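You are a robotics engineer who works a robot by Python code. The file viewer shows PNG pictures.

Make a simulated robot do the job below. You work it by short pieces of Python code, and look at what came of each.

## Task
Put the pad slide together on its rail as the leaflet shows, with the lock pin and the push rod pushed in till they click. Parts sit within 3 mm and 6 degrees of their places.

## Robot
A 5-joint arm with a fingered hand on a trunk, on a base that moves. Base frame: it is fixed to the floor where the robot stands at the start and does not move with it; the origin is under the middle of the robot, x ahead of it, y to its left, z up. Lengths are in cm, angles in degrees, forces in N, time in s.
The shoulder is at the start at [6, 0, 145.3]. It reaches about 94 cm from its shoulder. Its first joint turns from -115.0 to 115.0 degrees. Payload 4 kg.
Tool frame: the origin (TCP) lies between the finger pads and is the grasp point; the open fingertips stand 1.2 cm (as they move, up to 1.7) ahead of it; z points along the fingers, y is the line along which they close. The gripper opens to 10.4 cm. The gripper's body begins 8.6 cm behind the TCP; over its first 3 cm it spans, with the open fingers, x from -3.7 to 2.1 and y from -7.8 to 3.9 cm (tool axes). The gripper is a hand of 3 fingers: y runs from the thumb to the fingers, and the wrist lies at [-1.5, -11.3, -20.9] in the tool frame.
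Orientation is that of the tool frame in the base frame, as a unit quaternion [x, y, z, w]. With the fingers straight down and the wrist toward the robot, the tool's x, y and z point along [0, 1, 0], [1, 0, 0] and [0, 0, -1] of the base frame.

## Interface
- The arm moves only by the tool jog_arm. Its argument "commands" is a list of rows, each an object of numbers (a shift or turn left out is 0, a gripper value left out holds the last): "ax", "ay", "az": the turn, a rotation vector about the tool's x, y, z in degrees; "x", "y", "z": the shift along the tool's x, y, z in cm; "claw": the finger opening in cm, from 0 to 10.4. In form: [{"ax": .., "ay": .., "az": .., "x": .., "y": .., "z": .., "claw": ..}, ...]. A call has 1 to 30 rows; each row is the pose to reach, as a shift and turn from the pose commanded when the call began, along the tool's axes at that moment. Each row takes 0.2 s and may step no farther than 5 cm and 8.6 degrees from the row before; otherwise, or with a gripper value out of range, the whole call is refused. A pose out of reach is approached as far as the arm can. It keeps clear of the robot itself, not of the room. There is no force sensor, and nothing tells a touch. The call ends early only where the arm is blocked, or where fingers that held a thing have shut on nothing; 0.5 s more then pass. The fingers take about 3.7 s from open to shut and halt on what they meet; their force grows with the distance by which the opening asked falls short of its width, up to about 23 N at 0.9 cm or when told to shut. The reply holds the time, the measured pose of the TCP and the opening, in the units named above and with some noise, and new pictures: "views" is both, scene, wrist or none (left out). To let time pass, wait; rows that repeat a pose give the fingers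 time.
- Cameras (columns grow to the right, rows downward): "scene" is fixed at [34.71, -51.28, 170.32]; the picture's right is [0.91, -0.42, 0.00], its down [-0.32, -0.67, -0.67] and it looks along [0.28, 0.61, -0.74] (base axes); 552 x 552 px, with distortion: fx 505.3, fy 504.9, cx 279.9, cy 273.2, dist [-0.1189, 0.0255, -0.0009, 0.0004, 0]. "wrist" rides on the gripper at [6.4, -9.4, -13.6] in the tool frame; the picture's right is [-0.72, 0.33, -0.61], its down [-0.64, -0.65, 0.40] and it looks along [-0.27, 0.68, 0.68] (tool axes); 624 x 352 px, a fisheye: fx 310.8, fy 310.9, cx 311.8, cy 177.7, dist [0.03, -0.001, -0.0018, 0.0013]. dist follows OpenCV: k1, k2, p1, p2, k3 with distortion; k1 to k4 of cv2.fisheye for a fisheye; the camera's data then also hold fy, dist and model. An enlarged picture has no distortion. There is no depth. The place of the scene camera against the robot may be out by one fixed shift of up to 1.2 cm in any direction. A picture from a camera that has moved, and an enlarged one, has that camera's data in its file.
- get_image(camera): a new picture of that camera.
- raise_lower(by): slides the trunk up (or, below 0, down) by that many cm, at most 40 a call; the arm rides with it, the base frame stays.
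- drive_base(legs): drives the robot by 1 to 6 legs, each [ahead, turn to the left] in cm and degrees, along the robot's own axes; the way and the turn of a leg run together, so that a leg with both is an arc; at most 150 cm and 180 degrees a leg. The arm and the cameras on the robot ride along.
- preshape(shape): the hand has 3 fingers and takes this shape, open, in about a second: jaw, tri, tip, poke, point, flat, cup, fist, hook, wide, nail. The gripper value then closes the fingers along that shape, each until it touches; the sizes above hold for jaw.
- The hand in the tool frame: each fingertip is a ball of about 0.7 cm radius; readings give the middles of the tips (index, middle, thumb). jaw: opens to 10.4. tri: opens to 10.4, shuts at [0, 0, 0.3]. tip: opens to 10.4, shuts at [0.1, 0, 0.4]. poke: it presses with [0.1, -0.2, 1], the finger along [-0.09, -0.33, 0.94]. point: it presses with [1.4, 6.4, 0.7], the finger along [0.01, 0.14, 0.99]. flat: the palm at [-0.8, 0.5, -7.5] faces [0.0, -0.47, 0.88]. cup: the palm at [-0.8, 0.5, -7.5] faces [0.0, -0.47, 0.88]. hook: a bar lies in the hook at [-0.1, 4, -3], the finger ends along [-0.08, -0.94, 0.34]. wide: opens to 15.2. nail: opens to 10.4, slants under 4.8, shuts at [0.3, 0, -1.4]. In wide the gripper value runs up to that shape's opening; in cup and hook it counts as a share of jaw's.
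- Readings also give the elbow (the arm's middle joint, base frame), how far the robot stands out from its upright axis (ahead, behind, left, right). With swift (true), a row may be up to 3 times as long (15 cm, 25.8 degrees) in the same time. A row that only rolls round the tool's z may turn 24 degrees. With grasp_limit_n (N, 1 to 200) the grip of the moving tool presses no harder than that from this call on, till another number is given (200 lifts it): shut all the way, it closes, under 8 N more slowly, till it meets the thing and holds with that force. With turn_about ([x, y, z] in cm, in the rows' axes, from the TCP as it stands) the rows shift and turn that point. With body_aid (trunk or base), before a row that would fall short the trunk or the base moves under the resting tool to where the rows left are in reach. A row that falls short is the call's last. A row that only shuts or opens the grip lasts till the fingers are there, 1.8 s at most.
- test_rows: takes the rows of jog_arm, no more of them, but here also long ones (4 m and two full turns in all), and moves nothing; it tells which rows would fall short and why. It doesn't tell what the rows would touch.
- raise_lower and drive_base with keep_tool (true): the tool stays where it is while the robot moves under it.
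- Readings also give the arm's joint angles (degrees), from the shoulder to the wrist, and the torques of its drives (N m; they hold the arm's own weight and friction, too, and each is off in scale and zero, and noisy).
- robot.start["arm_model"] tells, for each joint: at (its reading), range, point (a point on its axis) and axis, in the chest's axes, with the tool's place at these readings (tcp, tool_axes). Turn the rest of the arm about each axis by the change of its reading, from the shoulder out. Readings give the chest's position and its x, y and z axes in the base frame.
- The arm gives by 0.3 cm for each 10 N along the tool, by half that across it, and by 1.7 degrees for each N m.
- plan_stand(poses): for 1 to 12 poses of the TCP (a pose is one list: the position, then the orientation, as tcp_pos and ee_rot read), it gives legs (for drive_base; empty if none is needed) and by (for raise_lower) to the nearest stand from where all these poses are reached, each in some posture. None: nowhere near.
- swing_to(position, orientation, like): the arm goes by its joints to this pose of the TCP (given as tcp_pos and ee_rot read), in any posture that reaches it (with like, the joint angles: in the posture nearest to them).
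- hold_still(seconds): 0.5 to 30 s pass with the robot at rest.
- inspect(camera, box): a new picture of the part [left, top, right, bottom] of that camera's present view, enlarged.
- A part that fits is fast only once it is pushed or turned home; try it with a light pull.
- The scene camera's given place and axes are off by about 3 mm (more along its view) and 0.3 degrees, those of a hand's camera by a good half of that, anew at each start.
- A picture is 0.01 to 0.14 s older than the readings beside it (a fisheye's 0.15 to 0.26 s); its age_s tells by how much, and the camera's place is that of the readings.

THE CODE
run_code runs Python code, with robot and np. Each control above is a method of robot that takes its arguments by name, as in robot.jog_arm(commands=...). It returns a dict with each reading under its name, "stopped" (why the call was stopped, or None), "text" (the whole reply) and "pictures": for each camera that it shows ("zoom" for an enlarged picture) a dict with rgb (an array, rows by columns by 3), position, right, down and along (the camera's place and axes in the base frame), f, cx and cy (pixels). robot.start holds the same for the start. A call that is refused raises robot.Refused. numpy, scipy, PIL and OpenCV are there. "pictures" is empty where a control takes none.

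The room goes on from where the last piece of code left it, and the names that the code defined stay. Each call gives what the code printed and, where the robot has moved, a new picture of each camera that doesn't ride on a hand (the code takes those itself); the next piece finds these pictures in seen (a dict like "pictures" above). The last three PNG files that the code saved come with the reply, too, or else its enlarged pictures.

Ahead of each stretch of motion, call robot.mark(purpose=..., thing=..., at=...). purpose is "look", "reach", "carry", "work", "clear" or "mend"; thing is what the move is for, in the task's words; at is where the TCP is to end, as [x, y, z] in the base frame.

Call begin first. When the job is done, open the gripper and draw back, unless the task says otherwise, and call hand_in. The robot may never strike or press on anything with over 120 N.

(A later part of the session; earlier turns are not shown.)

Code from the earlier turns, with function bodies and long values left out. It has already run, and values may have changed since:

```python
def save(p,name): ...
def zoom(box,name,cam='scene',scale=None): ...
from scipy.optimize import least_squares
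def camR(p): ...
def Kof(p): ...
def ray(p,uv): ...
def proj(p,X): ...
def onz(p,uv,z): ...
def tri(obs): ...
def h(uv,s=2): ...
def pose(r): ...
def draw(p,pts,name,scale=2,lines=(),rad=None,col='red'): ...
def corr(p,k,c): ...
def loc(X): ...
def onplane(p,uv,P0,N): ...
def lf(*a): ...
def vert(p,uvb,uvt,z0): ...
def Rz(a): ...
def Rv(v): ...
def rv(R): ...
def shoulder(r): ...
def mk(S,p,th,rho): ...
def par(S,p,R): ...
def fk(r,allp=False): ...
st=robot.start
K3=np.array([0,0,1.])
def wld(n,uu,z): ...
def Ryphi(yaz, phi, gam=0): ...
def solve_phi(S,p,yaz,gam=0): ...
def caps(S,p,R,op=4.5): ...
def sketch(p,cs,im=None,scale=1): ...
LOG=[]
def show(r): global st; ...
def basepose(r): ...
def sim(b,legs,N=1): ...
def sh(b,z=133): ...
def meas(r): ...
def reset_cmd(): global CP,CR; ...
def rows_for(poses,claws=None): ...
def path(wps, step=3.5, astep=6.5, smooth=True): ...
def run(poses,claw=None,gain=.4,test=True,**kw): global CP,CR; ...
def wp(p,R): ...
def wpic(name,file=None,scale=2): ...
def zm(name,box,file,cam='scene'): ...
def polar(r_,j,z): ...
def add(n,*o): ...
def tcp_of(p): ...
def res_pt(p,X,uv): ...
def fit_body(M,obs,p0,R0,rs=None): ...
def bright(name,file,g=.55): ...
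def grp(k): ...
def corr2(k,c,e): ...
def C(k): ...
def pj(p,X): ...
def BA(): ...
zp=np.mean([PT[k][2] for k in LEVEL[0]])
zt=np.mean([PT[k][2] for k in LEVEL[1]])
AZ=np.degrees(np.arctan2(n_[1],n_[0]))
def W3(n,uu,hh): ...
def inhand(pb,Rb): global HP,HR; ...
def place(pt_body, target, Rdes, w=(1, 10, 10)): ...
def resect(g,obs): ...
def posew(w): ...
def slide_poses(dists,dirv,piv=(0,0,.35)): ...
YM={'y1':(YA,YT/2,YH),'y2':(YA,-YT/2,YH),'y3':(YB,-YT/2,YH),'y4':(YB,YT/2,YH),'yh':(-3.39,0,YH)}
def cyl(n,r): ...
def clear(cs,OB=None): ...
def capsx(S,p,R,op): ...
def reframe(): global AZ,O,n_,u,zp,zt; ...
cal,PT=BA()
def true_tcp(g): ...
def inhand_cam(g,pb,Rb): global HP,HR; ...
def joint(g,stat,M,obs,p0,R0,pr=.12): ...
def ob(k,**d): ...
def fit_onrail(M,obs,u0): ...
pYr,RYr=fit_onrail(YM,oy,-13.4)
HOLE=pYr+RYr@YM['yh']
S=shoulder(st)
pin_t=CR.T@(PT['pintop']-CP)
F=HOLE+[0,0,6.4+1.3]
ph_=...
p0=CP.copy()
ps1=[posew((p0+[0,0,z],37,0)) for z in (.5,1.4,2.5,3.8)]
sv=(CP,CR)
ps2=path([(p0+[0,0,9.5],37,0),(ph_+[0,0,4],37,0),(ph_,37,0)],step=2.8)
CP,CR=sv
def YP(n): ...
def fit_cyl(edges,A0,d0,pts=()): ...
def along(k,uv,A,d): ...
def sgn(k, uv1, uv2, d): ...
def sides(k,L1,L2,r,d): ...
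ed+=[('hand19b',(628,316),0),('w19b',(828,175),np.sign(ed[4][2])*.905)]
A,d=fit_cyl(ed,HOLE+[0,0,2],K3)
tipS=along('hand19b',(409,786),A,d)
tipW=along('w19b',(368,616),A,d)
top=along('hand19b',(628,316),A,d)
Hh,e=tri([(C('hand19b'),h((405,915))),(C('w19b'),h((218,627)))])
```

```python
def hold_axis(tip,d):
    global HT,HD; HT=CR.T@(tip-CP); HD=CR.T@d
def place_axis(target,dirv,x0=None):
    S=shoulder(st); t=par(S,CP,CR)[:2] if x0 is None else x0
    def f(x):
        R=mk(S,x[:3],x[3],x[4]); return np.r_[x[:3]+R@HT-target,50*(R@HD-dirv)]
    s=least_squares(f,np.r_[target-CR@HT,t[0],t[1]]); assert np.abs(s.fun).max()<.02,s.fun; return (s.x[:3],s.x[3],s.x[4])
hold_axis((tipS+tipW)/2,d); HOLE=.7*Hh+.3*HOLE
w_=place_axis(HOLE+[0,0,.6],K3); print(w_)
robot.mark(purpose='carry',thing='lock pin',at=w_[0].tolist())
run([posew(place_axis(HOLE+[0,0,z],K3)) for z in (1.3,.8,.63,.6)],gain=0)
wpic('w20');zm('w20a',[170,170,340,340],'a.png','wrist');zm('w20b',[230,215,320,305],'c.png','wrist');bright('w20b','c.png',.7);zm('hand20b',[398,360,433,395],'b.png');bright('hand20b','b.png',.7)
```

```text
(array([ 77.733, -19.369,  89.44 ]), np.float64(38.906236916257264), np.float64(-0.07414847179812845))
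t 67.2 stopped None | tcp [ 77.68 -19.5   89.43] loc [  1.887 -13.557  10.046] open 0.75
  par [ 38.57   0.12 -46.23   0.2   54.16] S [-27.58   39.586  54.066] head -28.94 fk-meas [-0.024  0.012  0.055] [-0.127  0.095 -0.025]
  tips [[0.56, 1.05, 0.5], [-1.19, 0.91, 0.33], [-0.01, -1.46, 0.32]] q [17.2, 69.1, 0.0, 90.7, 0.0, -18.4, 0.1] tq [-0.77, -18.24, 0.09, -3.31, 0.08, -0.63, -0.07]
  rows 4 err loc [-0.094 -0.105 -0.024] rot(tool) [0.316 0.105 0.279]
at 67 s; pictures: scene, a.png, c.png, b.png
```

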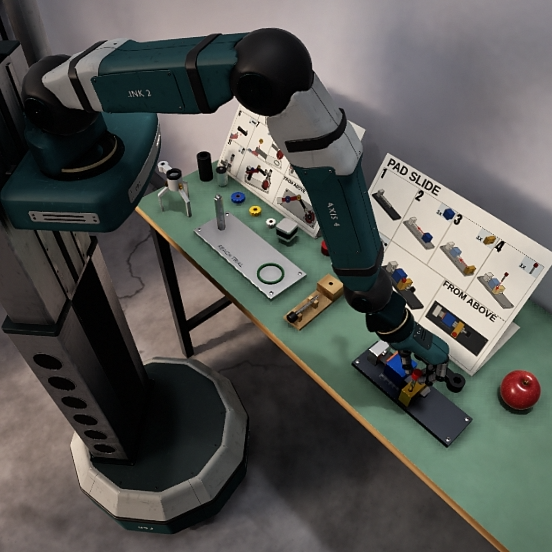

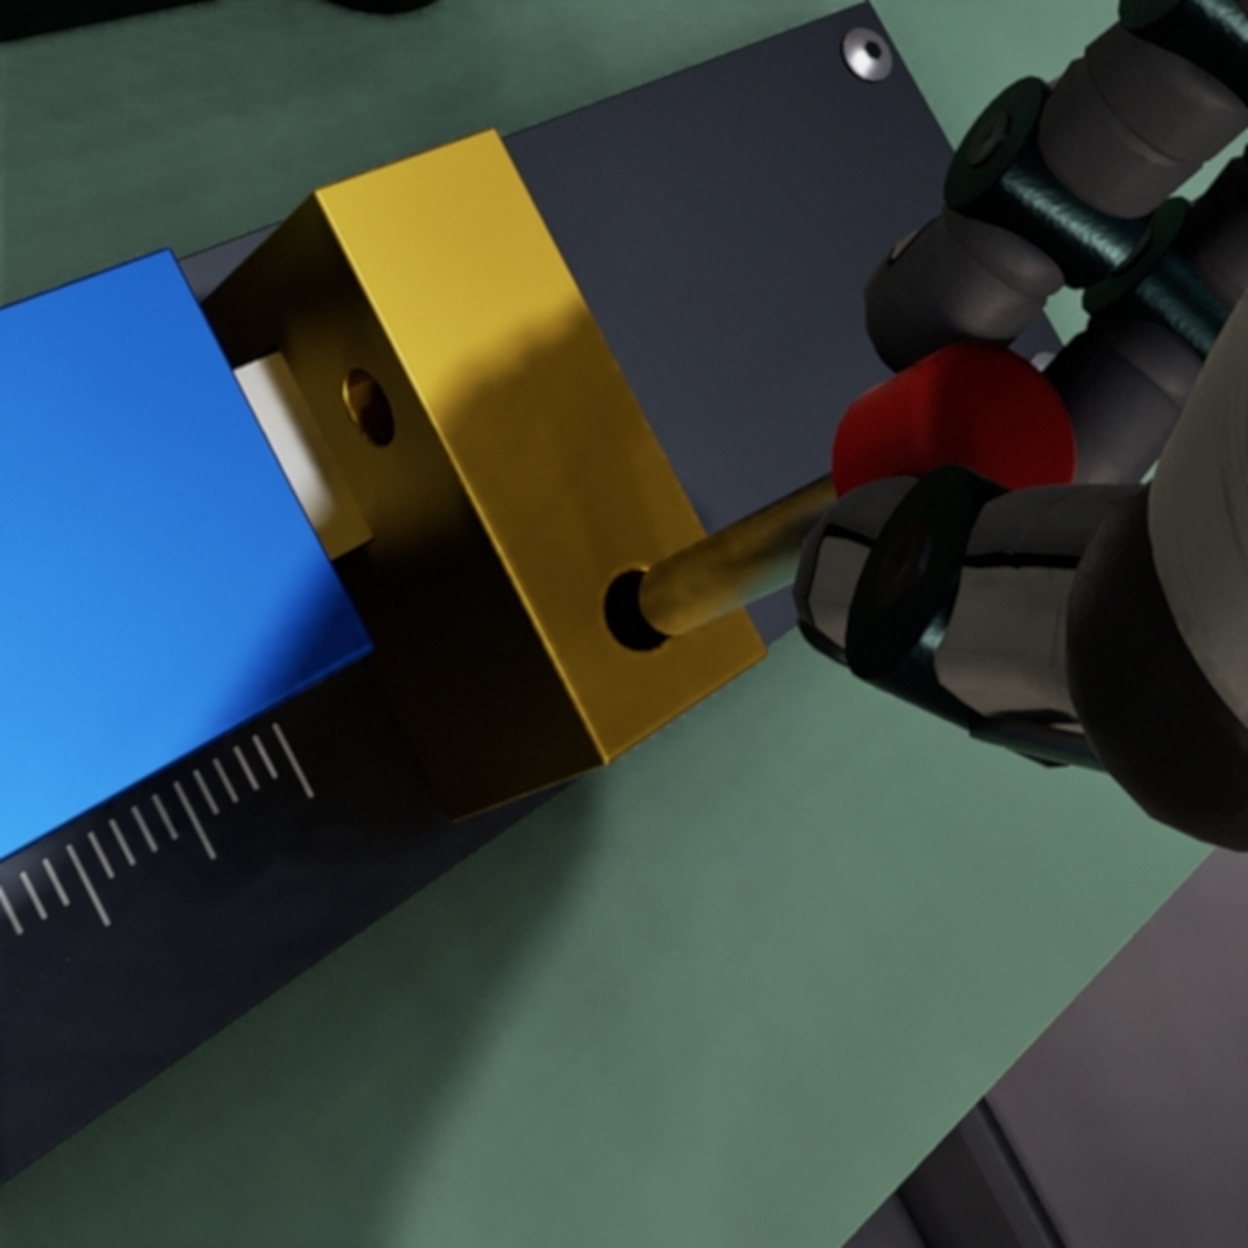

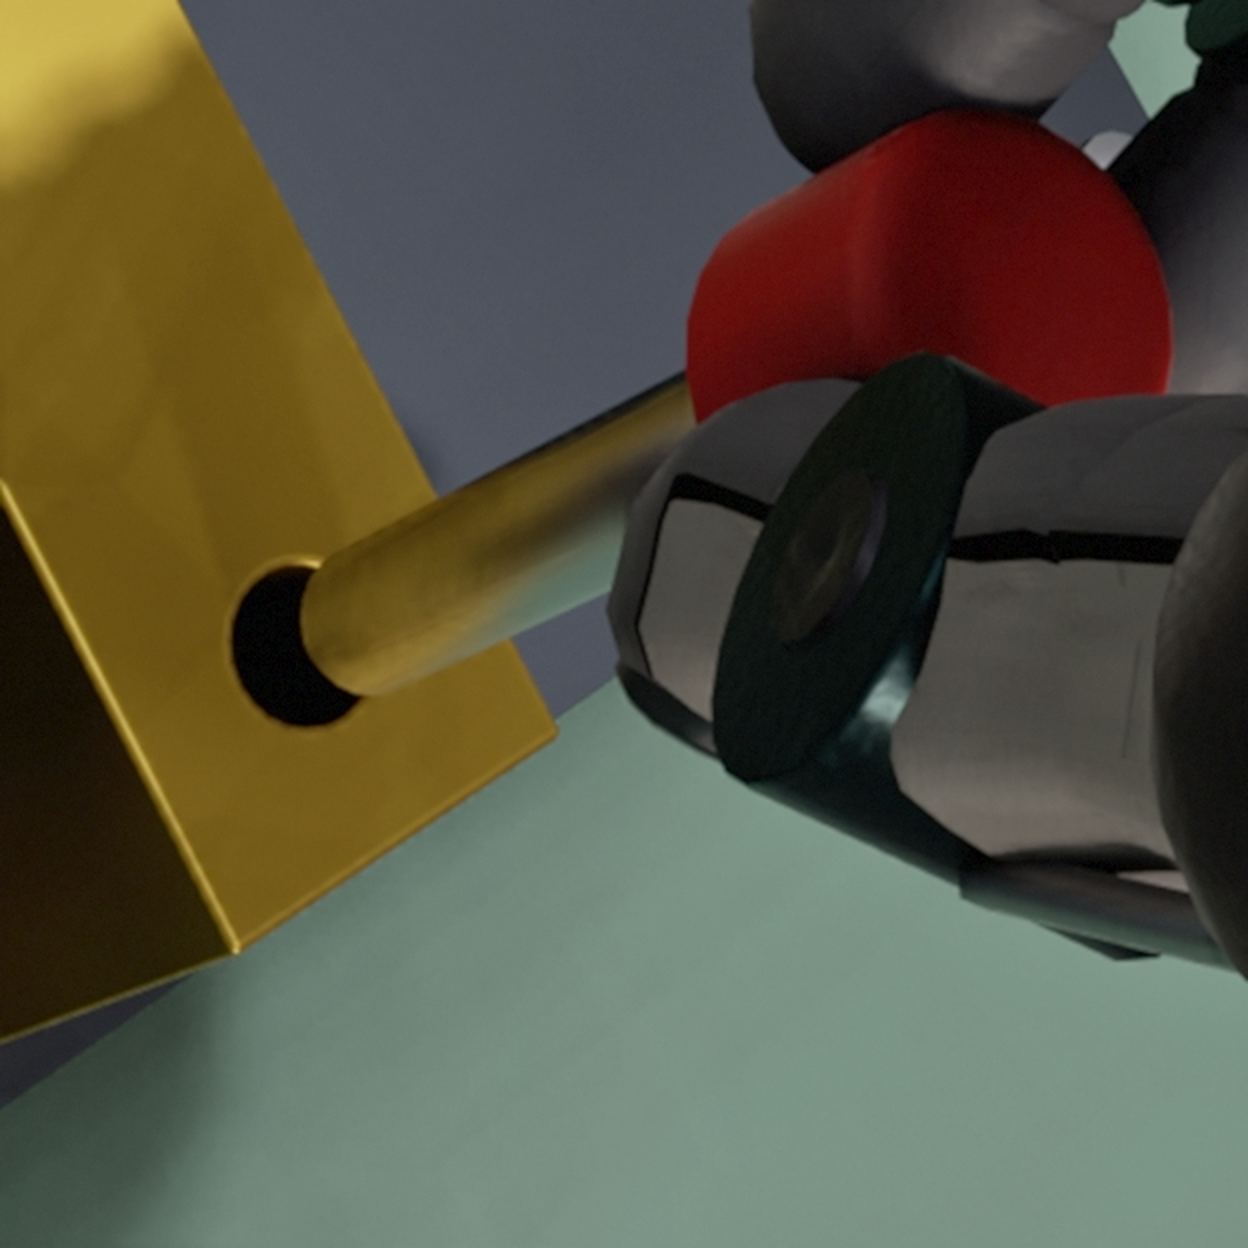

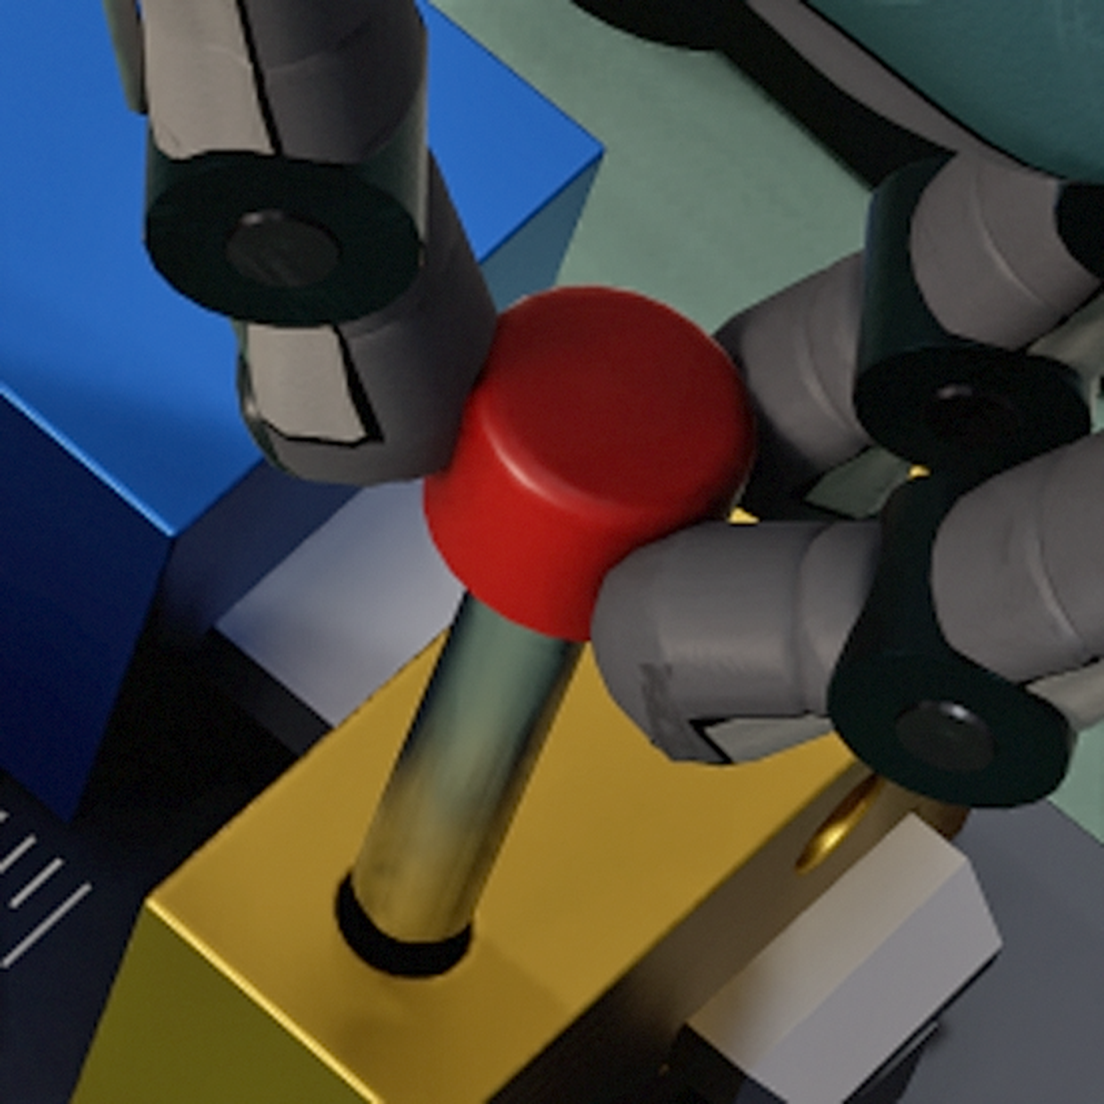

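```python
resect('w20',[('w20a',YP(n),uv) for n,uv in dict(y4=(314,192),y3=(494,127),y2=(768,654),y1=(606,766),y1b=(453,822)).items()]+ob('w20a',sc4i=(275,725),sc4o=(312,797),scr3=(874,50))+[('w20b',HOLE,(307,644))])
ed=sides('hand20b',[(466,590),(354,862)],[(583,642),(471,910)],.4,K3)+sides('w20b',[(685,368),(439,497)],[(611,593),(512,637)],.4,K3)
ed+=[('hand20b',(614,403),0),('w20b',(817,173),np.sign(ed[4][2])*.905)]
A,d=fit_cyl(ed,HOLE+[0,0,2],K3); tipS=along('hand20b',(413,886),A,d); tipW=along('w20b',(362,621),A,d); top=along('hand20b',(614,403),A,d)
print('shoulder of tip',loc(tipS),loc(tipW),'top',loc(top),'tilt',np.degrees(Rz(-AZ)@d)[:2],loc(HOLE))
if np.linalg.norm((tipS-HOLE)[:2])<.15:
    hold_axis((tipS+tipW)/2,d)
    HB=PT['hole']
    def onpin(z): f=np.clip((1.0-z)/1.0,0,1)*.7; return np.r_[(HOLE*(1-f)+HB*f)[:2],zp+z]
    ws=[place_axis(onpin(z),K3) for z in (4.4,4.1,3.7,3.1,2.4,1.7,1.0,.5,.2,-.05,-.2)]
    robot.mark(purpose='work',thing='lock pin',at=ws[-1][0].tolist())
    run([posew(w) for w in ws],gain=0)
    wpic('w21');zm('w21b',[230,215,320,305],'c.png','wrist');bright('w21b','c.png',.7);zm('hand21b',[385,355,440,410],'b.png');bright('hand21b','b.png',.7)
```

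```text
resect [-0.048 -0.023  0.104  0.325  0.     0.046] 0.04698492974969753
cyl res [-0.01  -0.007  0.013  0.005  0.004  0.011 -0.014 -0.002 -0.003  0.001 -0.002] rscale 0.9894091972916668
shoulder of tip [  1.584 -13.263   4.408] [  1.585 -13.265   4.622] top [  1.626 -13.314  10.421] tilt [ 0.403 -0.493] [  1.608 -13.275   3.991]
t 69.6 stopped None | tcp [ 77.82 -19.28  84.99] loc [  2.083 -13.385   5.606] open 0.78
  par [ 39.34   0.52 -45.87  -0.04  55.96] S [-27.606  39.532  54.019] head -28.94 fk-meas [-0.053 -0.221 -0.073] [0.014 0.14  0.025]
  tips [[0.62, 1.04, 0.4], [-1.19, 0.91, 0.33], [-0.13, -1.43, 0.24]] q [17.1, 76.3, 0.0, 85.3, 0.0, -20.8, 0.3] tq [-0.61, -15.41, -0.1, -2.38, 0.02, -0.23, -0.11]
  rows 11 err loc [0.084 0.042 0.209] rot(tool) [0.252 0.191 0.133]
at 70 s; pictures: scene, c.png, b.png
```

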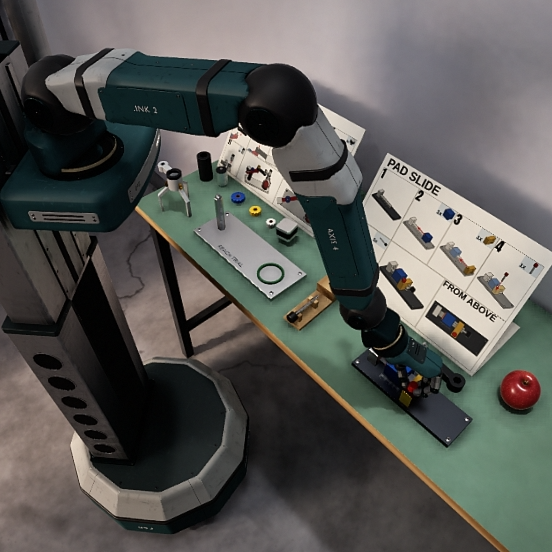

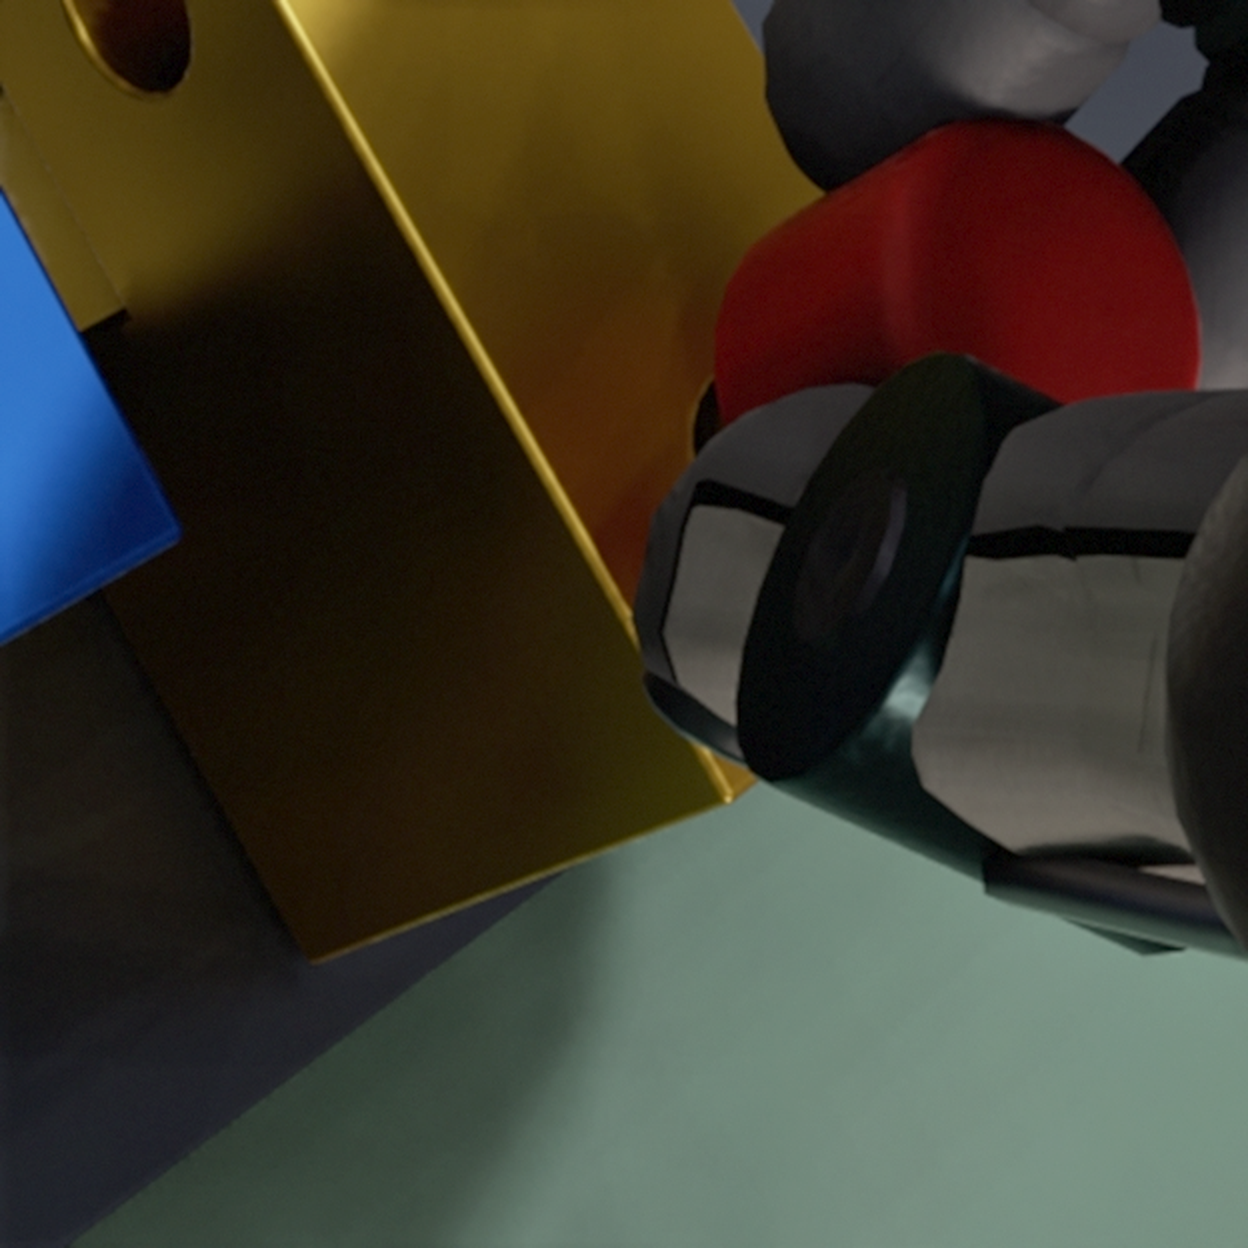

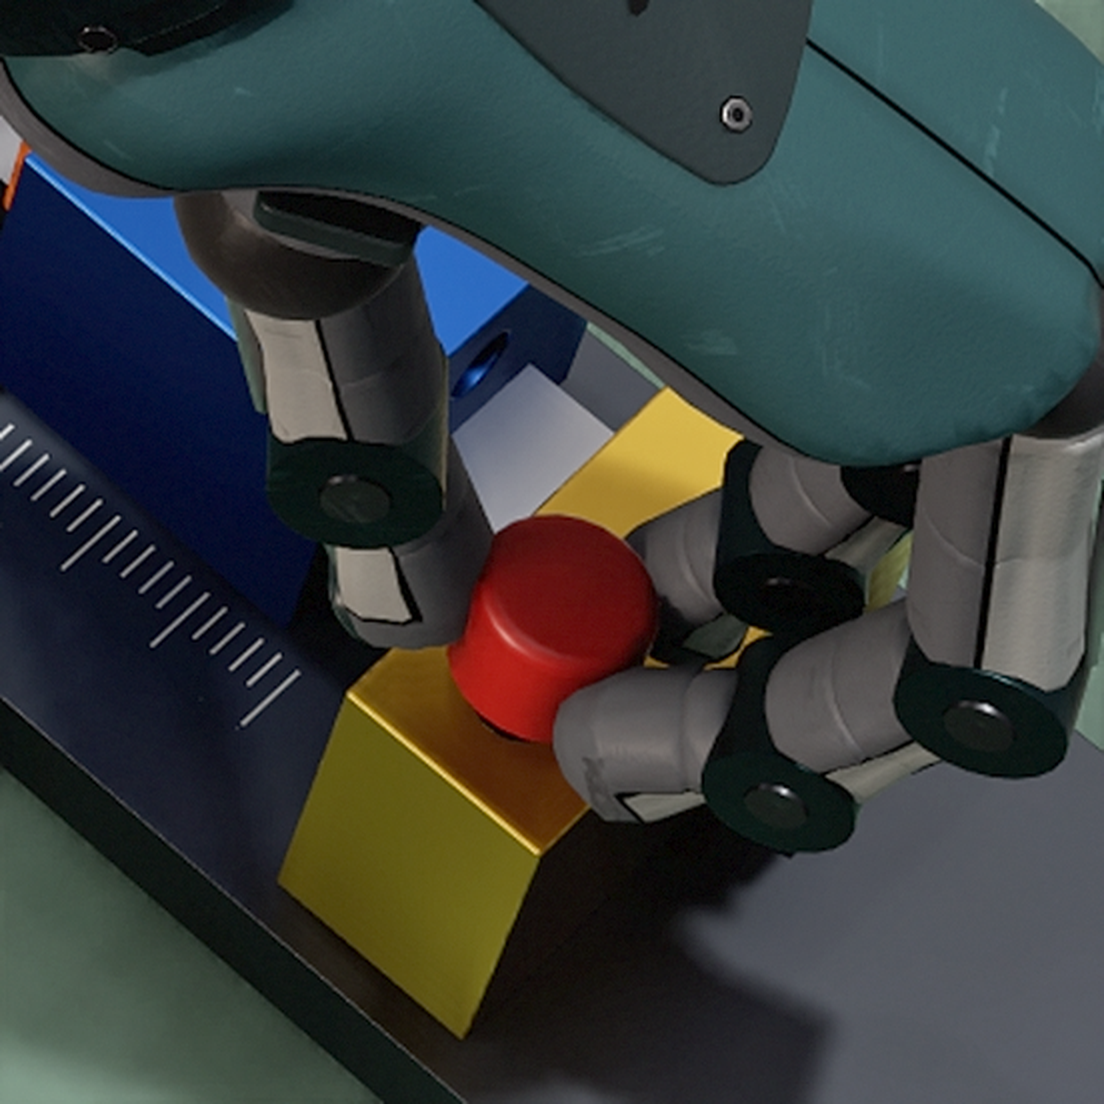

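```python
print(loc(along('hand21b',(570,590),HOLE,K3)))
oy=[(C('hand21b'),k,uv) for k,uv in dict(y1=(347,690),y2=(539,855),y1b=(278,882),y2b=(464,1040)).items()]
print(loc([onz(c,h(uv),YP(k)[2]) for c,k,uv in oy])-loc([YP(k) for c,k,uv in oy]))
for r in LOG[-9:]: print(r['joint angles'],r['joint torques'])
def grav_fit():
    rows=[r for i,r in enumerate(LOG) if i in FREE]
    def feat(r):
        q=np.radians(r['joint angles']); return [np.sin(q[1]+.08),np.sin(q[1]+q[3]),np.sin(q[1]+q[3]+q[5]),1]
    X=np.array([feat(r) for r in rows]); Y=np.array([r['joint torques'] for r in rows]); B=np.linalg.lstsq(X,Y,rcond=None)[0]; return lambda r:np.array(r['joint torques'])-np.array(feat(r))@B
for i,r in enumerate(LOG): print(i,r['time'],r['opening'],end=' | ')
```

```text
[  1.608 -13.275   6.141]
[[-0.006 -0.111  0.   ]
 [ 0.02  -0.137  0.   ]
 [-0.043 -0.135  0.   ]
 [ 0.025 -0.131  0.   ]]
[20.1, 83.5, 0.0, 77.7, 0.0, -25.1, 33.5] [-0.53, -20.26, -0.01, -3.37, 0.04, -1.06, -0.05]
[18.8, 82.0, 0.0, 84.4, 0.0, -30.4, 34.5] [-1.28, -19.24, 0.24, -2.68, 0.03, -1.02, -0.06]
[18.7, 81.8, 0.0, 84.7, 0.0, -30.6, 34.6] [-2.49, -18.62, 0.18, -2.3, 0.03, -0.86, 0.0]
[19.2, 76.1, 0.0, 90.8, 0.0, -30.9, 34.5] [-0.47, -18.08, 0.03, -2.39, 0.07, -0.76, -0.13]
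[-13.0, 65.8, 0.0, 119.4, 0.0, -42.2, -0.1] [-0.15, -15.12, 0.17, -0.23, 0.02, -0.62, -0.08]
[-12.7, 70.7, 0.0, 115.2, 0.0, -43.0, -0.3] [-0.61, -15.27, 0.2, -0.1, -0.01, -0.73, -0.1]
[17.3, 67.2, 0.0, 91.3, 0.0, -15.5, -0.1] [-0.42, -18.24, -0.06, -3.35, 0.04, -0.77, -0.14]
[17.2, 69.1, 0.0, 90.7, 0.0, -18.4, 0.1] [-0.77, -18.24, 0.09, -3.31, 0.08, -0.63, -0.07]
[17.1, 76.3, 0.0, 85.3, 0.0, -20.8, 0.3] [-0.61, -15.41, -0.1, -2.38, 0.02, -0.23, -0.11]
0 8.9 10.34 | 1 12.2 6.58 | 2 14.3 6.58 | 3 17.3 4.19 | 4 18.8 4.14 | 5 22.3 4.11 | 6 24.0 4.13 | 7 25.6 4.13 | 8 27.8 3.96 | 9 28.2 3.96 | 10 31.5 3.25 | 11 38.5 3.32 | 12 40.2 3.32 | 13 42.8 1.75 | 14 44.1 1.74 | 15 49.5 1.66 | 16 50.7 1.66 | 17 51.2 1.66 | 18 53.3 1.74 | 19 53.7 1.74 | 20 55.7 3.18 | 21 59.0 3.16 | 22 61.7 0.94 | 23 66.2 0.88 | 24 67.2 0.75 | 25 69.6 0.78 |
at 70 s; pictures: none, as the robot has not moved
```

```python
ws=[place_axis(onpin(z),K3) for z in (-.45,-.7,-.9,-1.0)]
robot.mark(purpose='work',thing='lock pin',at=ws[-1][0].tolist())
run([posew(w) for w in ws],gain=0,grasp_limit_n=19)
wpic('w22');zm('w22b',[230,215,320,305],'c.png','wrist');bright('w22b','c.png',.7);zm('hand22b',[385,355,440,410],'b.png');bright('hand22b','b.png',.7)
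```

```text
t 70.5 stopped None | tcp [ 77.72 -19.55  84.49] loc [  1.912 -13.617   5.106] open 0.83
  par [ 39.34   0.3  -46.16   0.14  56.34] S [-27.632  39.55   54.021] head -28.94 fk-meas [ 0.061 -0.13  -0.169] [-0.135 -0.013 -0.075]
  tips [[0.66, 0.97, 0.44], [-1.19, 0.91, 0.33], [-0.13, -1.43, 0.24]] q [17.2, 77.4, 0.0, 84.2, 0.0, -21.0, 0.3] tq [-0.78, -13.97, 0.18, -1.57, 0.05, 0.03, -0.12]
  rows 4 err loc [-0.047 -0.173  0.48 ] rot(tool) [0.124 0.108 0.262]
at 71 s; pictures: scene, c.png, b.png
```

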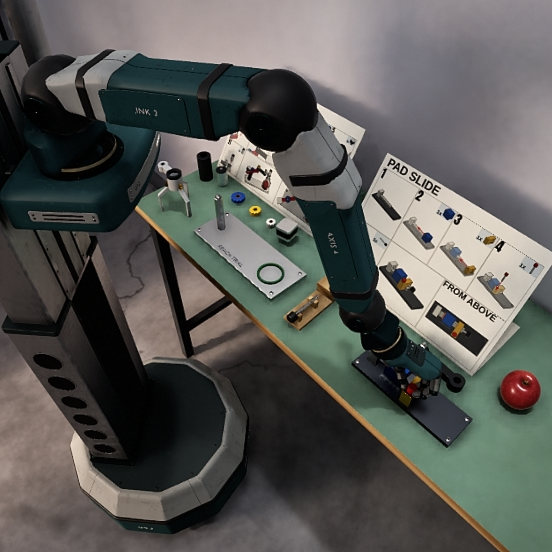

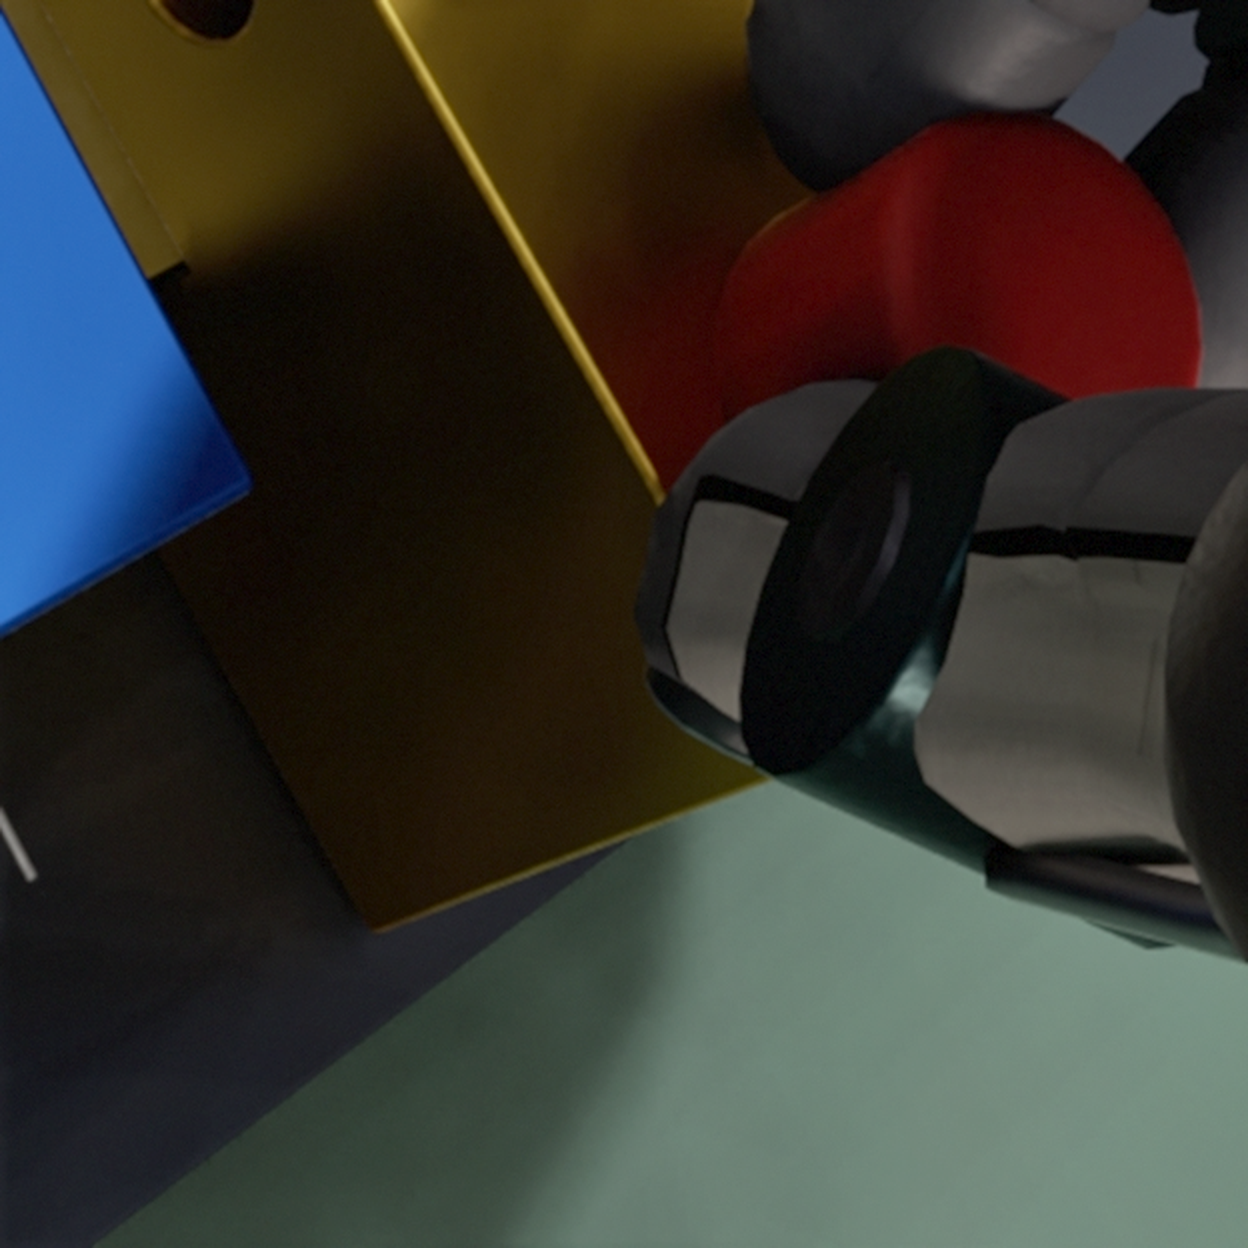

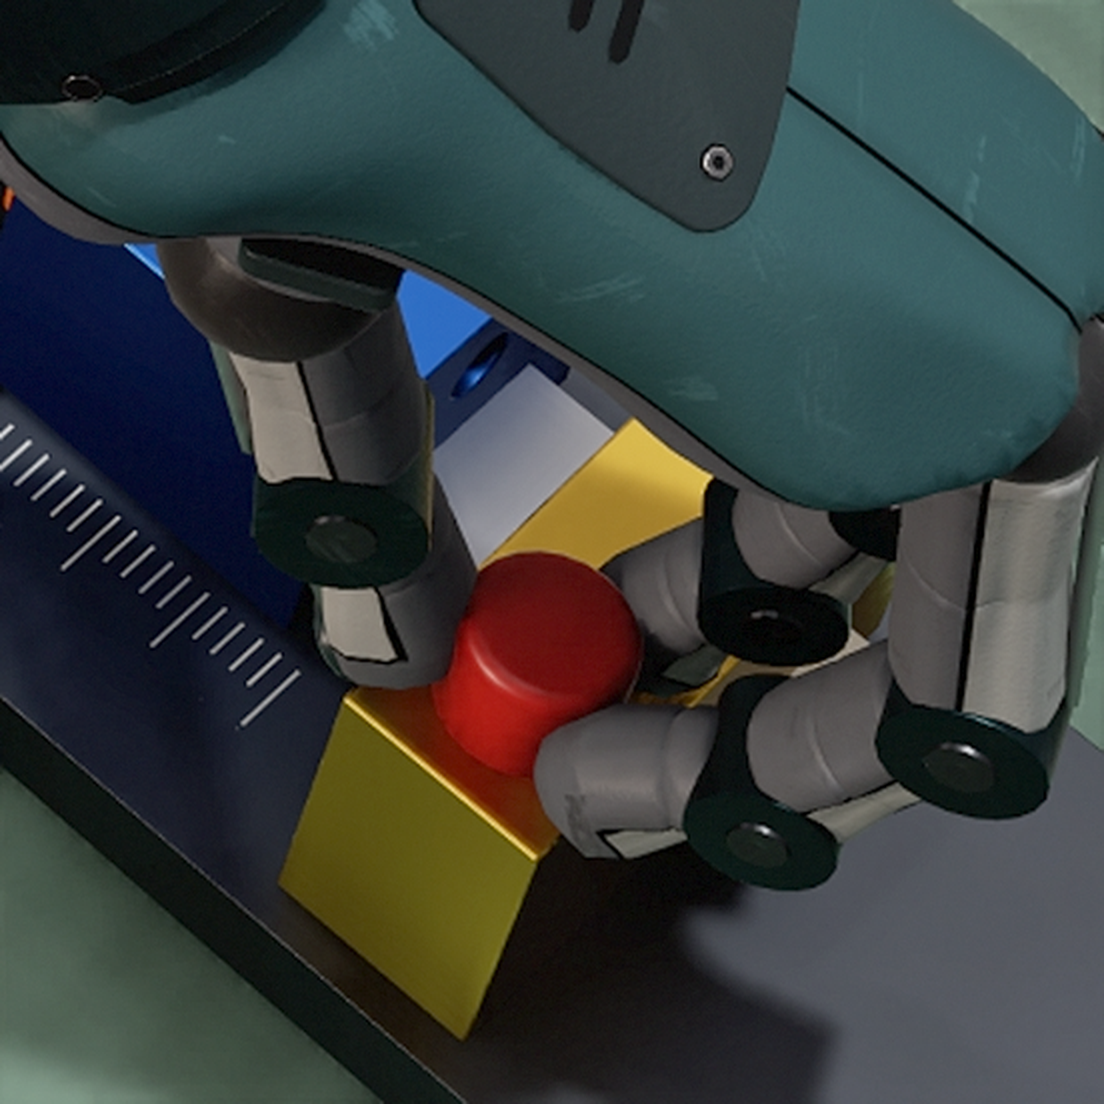

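```python
PAX=W3(1.61,-13.40,0)
print(loc(along('hand21b',(570,590),PAX,K3)),loc(along('hand22b',(554,628),PAX,K3)))
ws=[place_axis(onpin(z),K3) for z in (-1.2,-1.4,-1.5)]
robot.mark(purpose='work',thing='lock pin',at=ws[-1][0].tolist())
run([posew(w) for w in ws],gain=0)
wpic('w23');zm('w23b',[230,215,320,305],'c.png','wrist');bright('w23b','c.png',.7);zm('hand23b',[385,355,440,410],'b.png');bright('hand23b','b.png',.7)
```

```text
[  1.61  -13.4     6.206] [  1.61  -13.4     5.469]
t 71.3 stopped None | tcp [ 77.71 -19.54  84.47] loc [  1.905 -13.604   5.086] open 0.83
  par [ 39.77   0.28 -46.16  -0.06  56.49] S [-27.666  39.789  54.116] head -28.93 fk-meas [-0.052  0.108 -0.206] [ 0.102 -0.01   0.044]
  tips [[0.66, 0.97, 0.44], [-1.19, 0.91, 0.33], [-0.11, -1.35, 0.24]] q [17.2, 77.7, 0.0, 84.2, 0.0, -21.5, 0.3] tq [-2.01, -8.42, 0.13, 0.83, 0.02, 1.24, -0.19]
  rows 3 err loc [-0.066 -0.082  0.949] rot(tool) [-0.198  0.084  0.297]
at 71 s; pictures: scene, c.png, b.png
```

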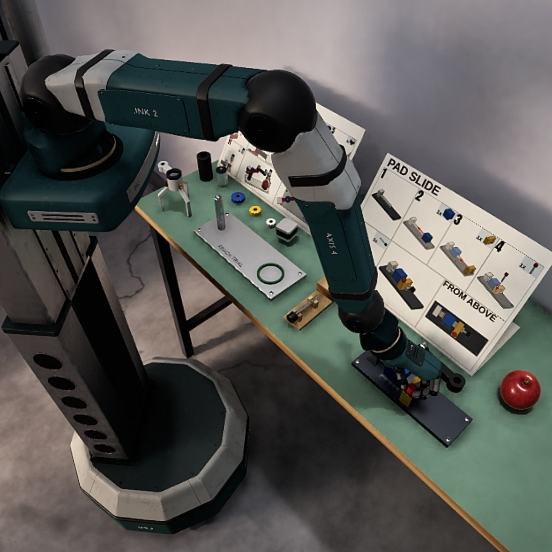

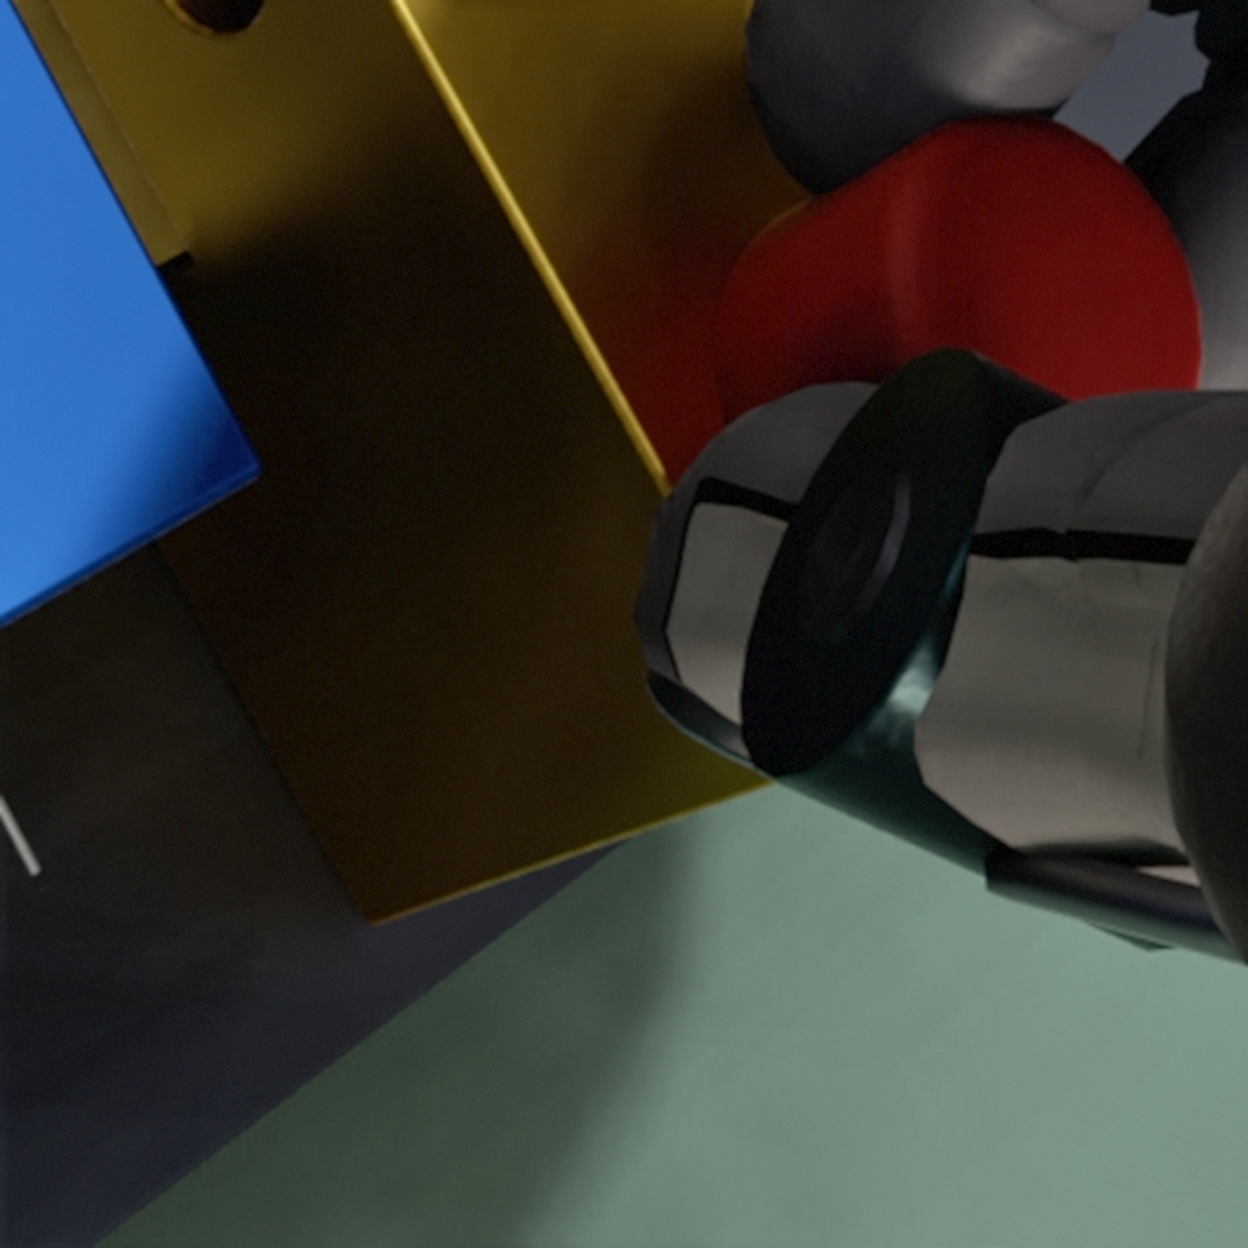

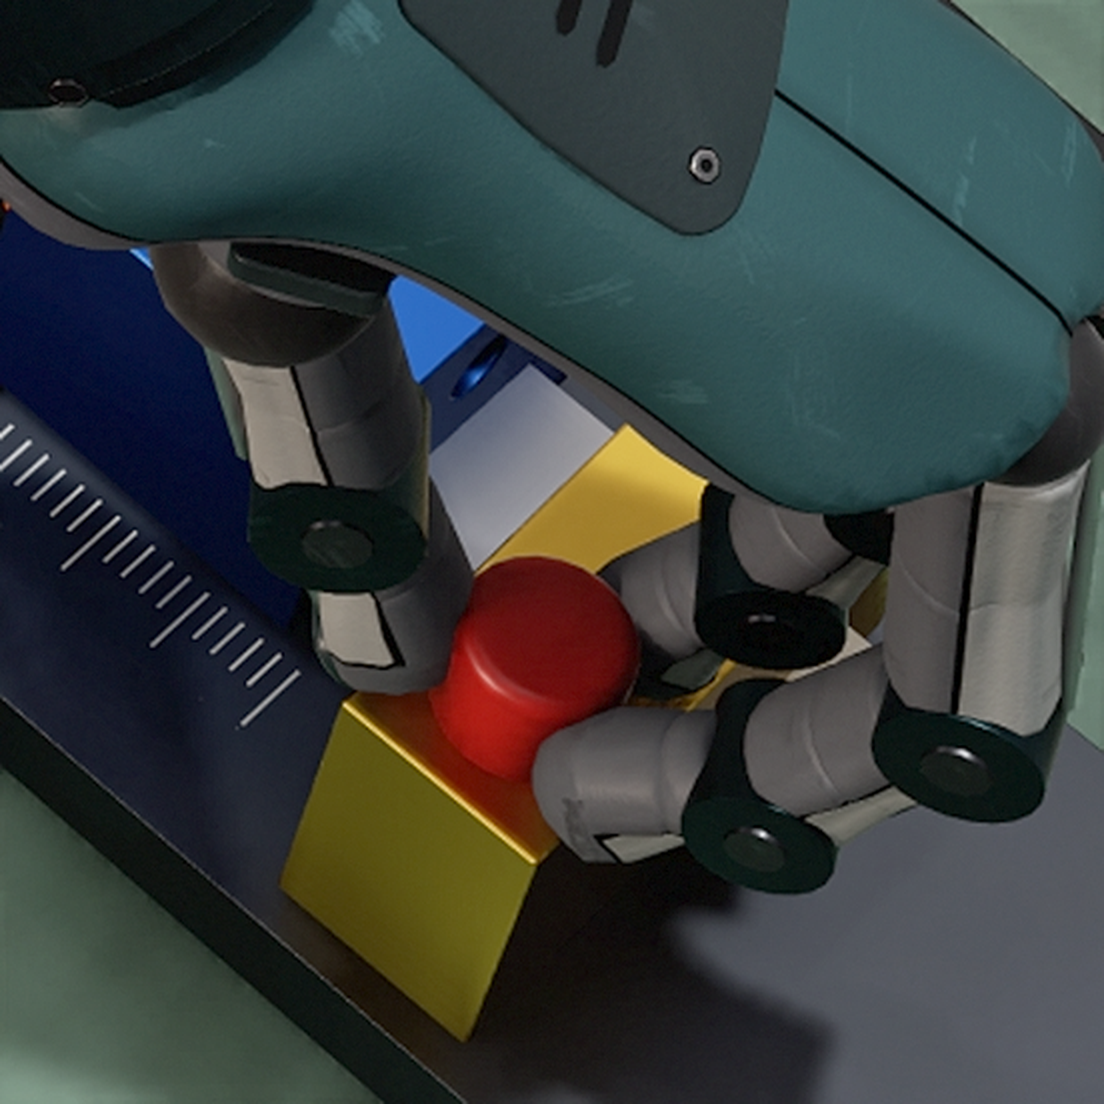

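```python
ws=[place_axis(onpin(z),K3) for z in (-1.0,-.55,-.3,-.25)]
robot.mark(purpose='work',thing='lock pin',at=ws[-1][0].tolist())
run([posew(w) for w in ws],gain=0)
zm('hand24b',[385,355,440,410],'b.png');bright('hand24b','b.png',.7)
```

```text
t 72.6 stopped None | tcp [ 77.73 -19.42  84.35] loc [  1.958 -13.495   4.966] open 0.76
  par [ 39.3    0.39 -46.07  -0.07  56.26] S [-27.513  39.494  54.033] head -28.94 fk-meas [0.03  0.023 0.037] [-0.043 -0.06   0.134]
  tips [[0.66, 0.97, 0.44], [-1.19, 0.91, 0.33], [0.06, -1.28, 0.3]] q [17.1, 77.0, 0.0, 85.0, 0.0, -21.4, 0.3] tq [-1.35, -21.49, -0.01, -3.93, 0.05, -1.38, 0.0]
  rows 4 err loc [ 0.003 -0.004 -0.348] rot(tool) [0.187 0.117 0.166]
at 73 s; pictures: scene, b.png
```

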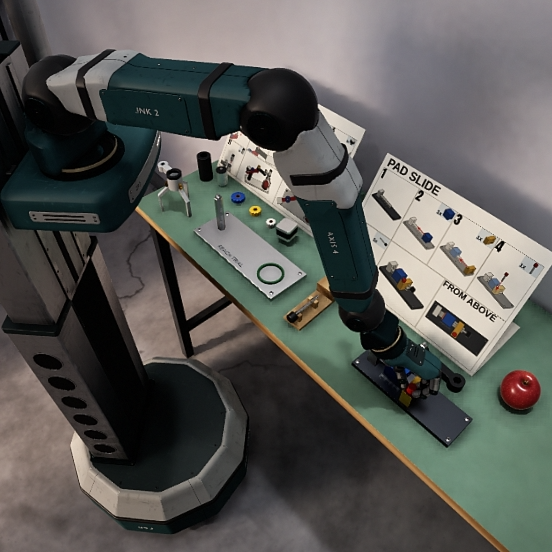

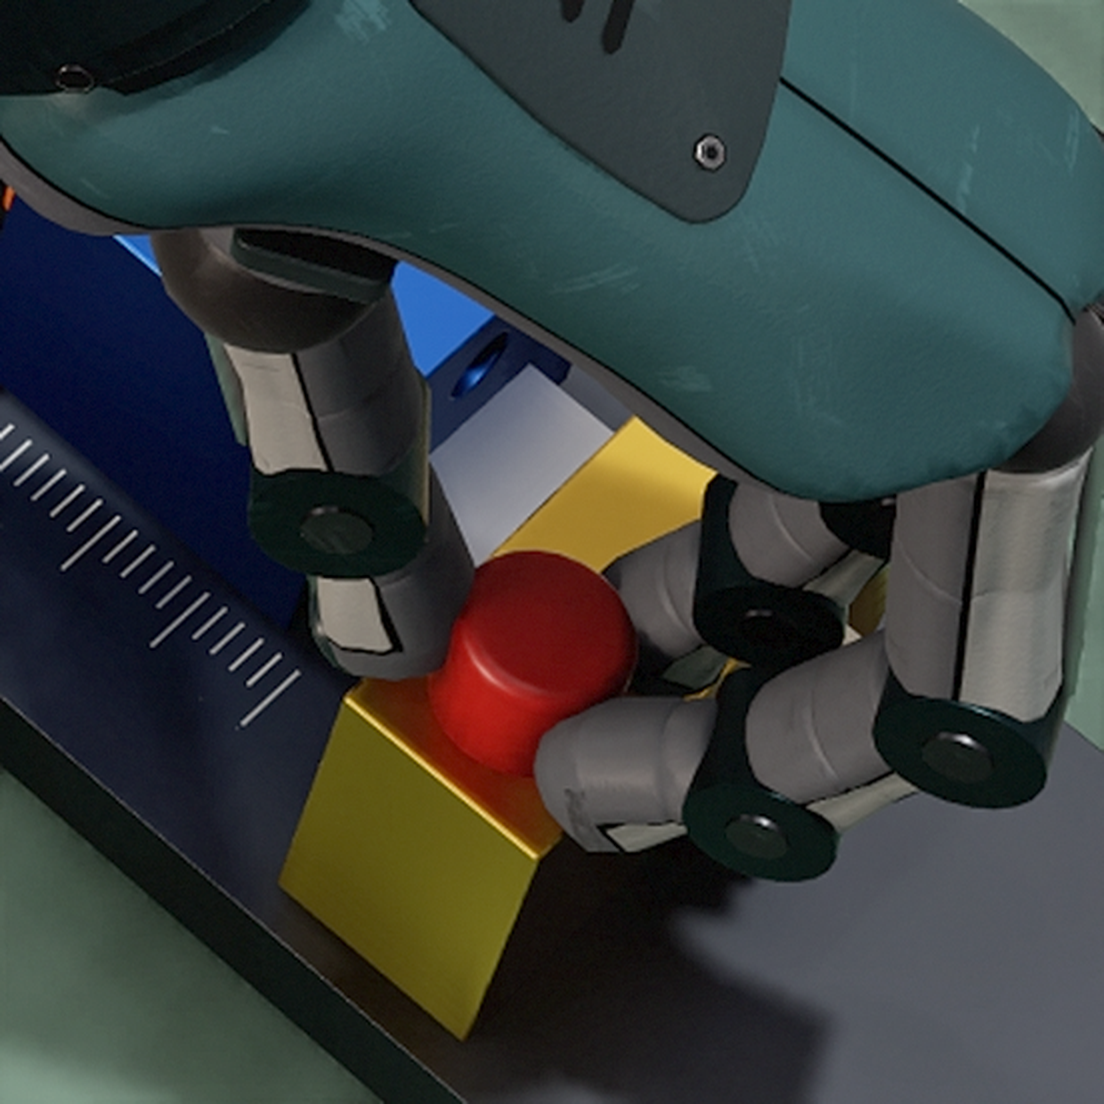

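```python
zm('rod2',[280,290,322,332],'a.png'); bright('rod2','a.png',.7)
fc1=np.mean([PT['f%d'%i] for i in range(8)],0); print(loc([PT['f%d'%i] for i in range(13)]),loc([PT['sb1'],PT['sb2']]))
print('right corner',loc(onz(C('w11'),h((822,187)),zt)),'wall foot',loc([onz(C('w11'),h(x),0) for x in [(745,605),(960,690)]]))
bright('w1d','b.png',.7)
```

```text
[[ 4.071 17.655  1.605]
 [ 5.02  17.709  1.604]
 [ 5.074 17.003  1.602]
 [ 4.114 16.956  1.608]
 [ 4.172 16.007  1.602]
 [ 5.127 16.061  1.6  ]
 [ 5.17  15.358  1.605]
 [ 4.206 15.3    1.605]
 [-0.229 17.382  1.593]
 [-0.181 16.669  1.598]
 [-0.126 15.726  1.592]
 [-0.09  15.022  1.596]
 [-1.027 14.967  1.61 ]] [[-2.45  18.522 -0.439]
 [-2.157 13.617 -0.37 ]]
right corner [ -6.816 -58.872  -1.177] wall foot [[-41.285 -59.945 -79.384]
 [-98.414 -59.587 -79.384]]
at 73 s; pictures: a.png, b.png
```

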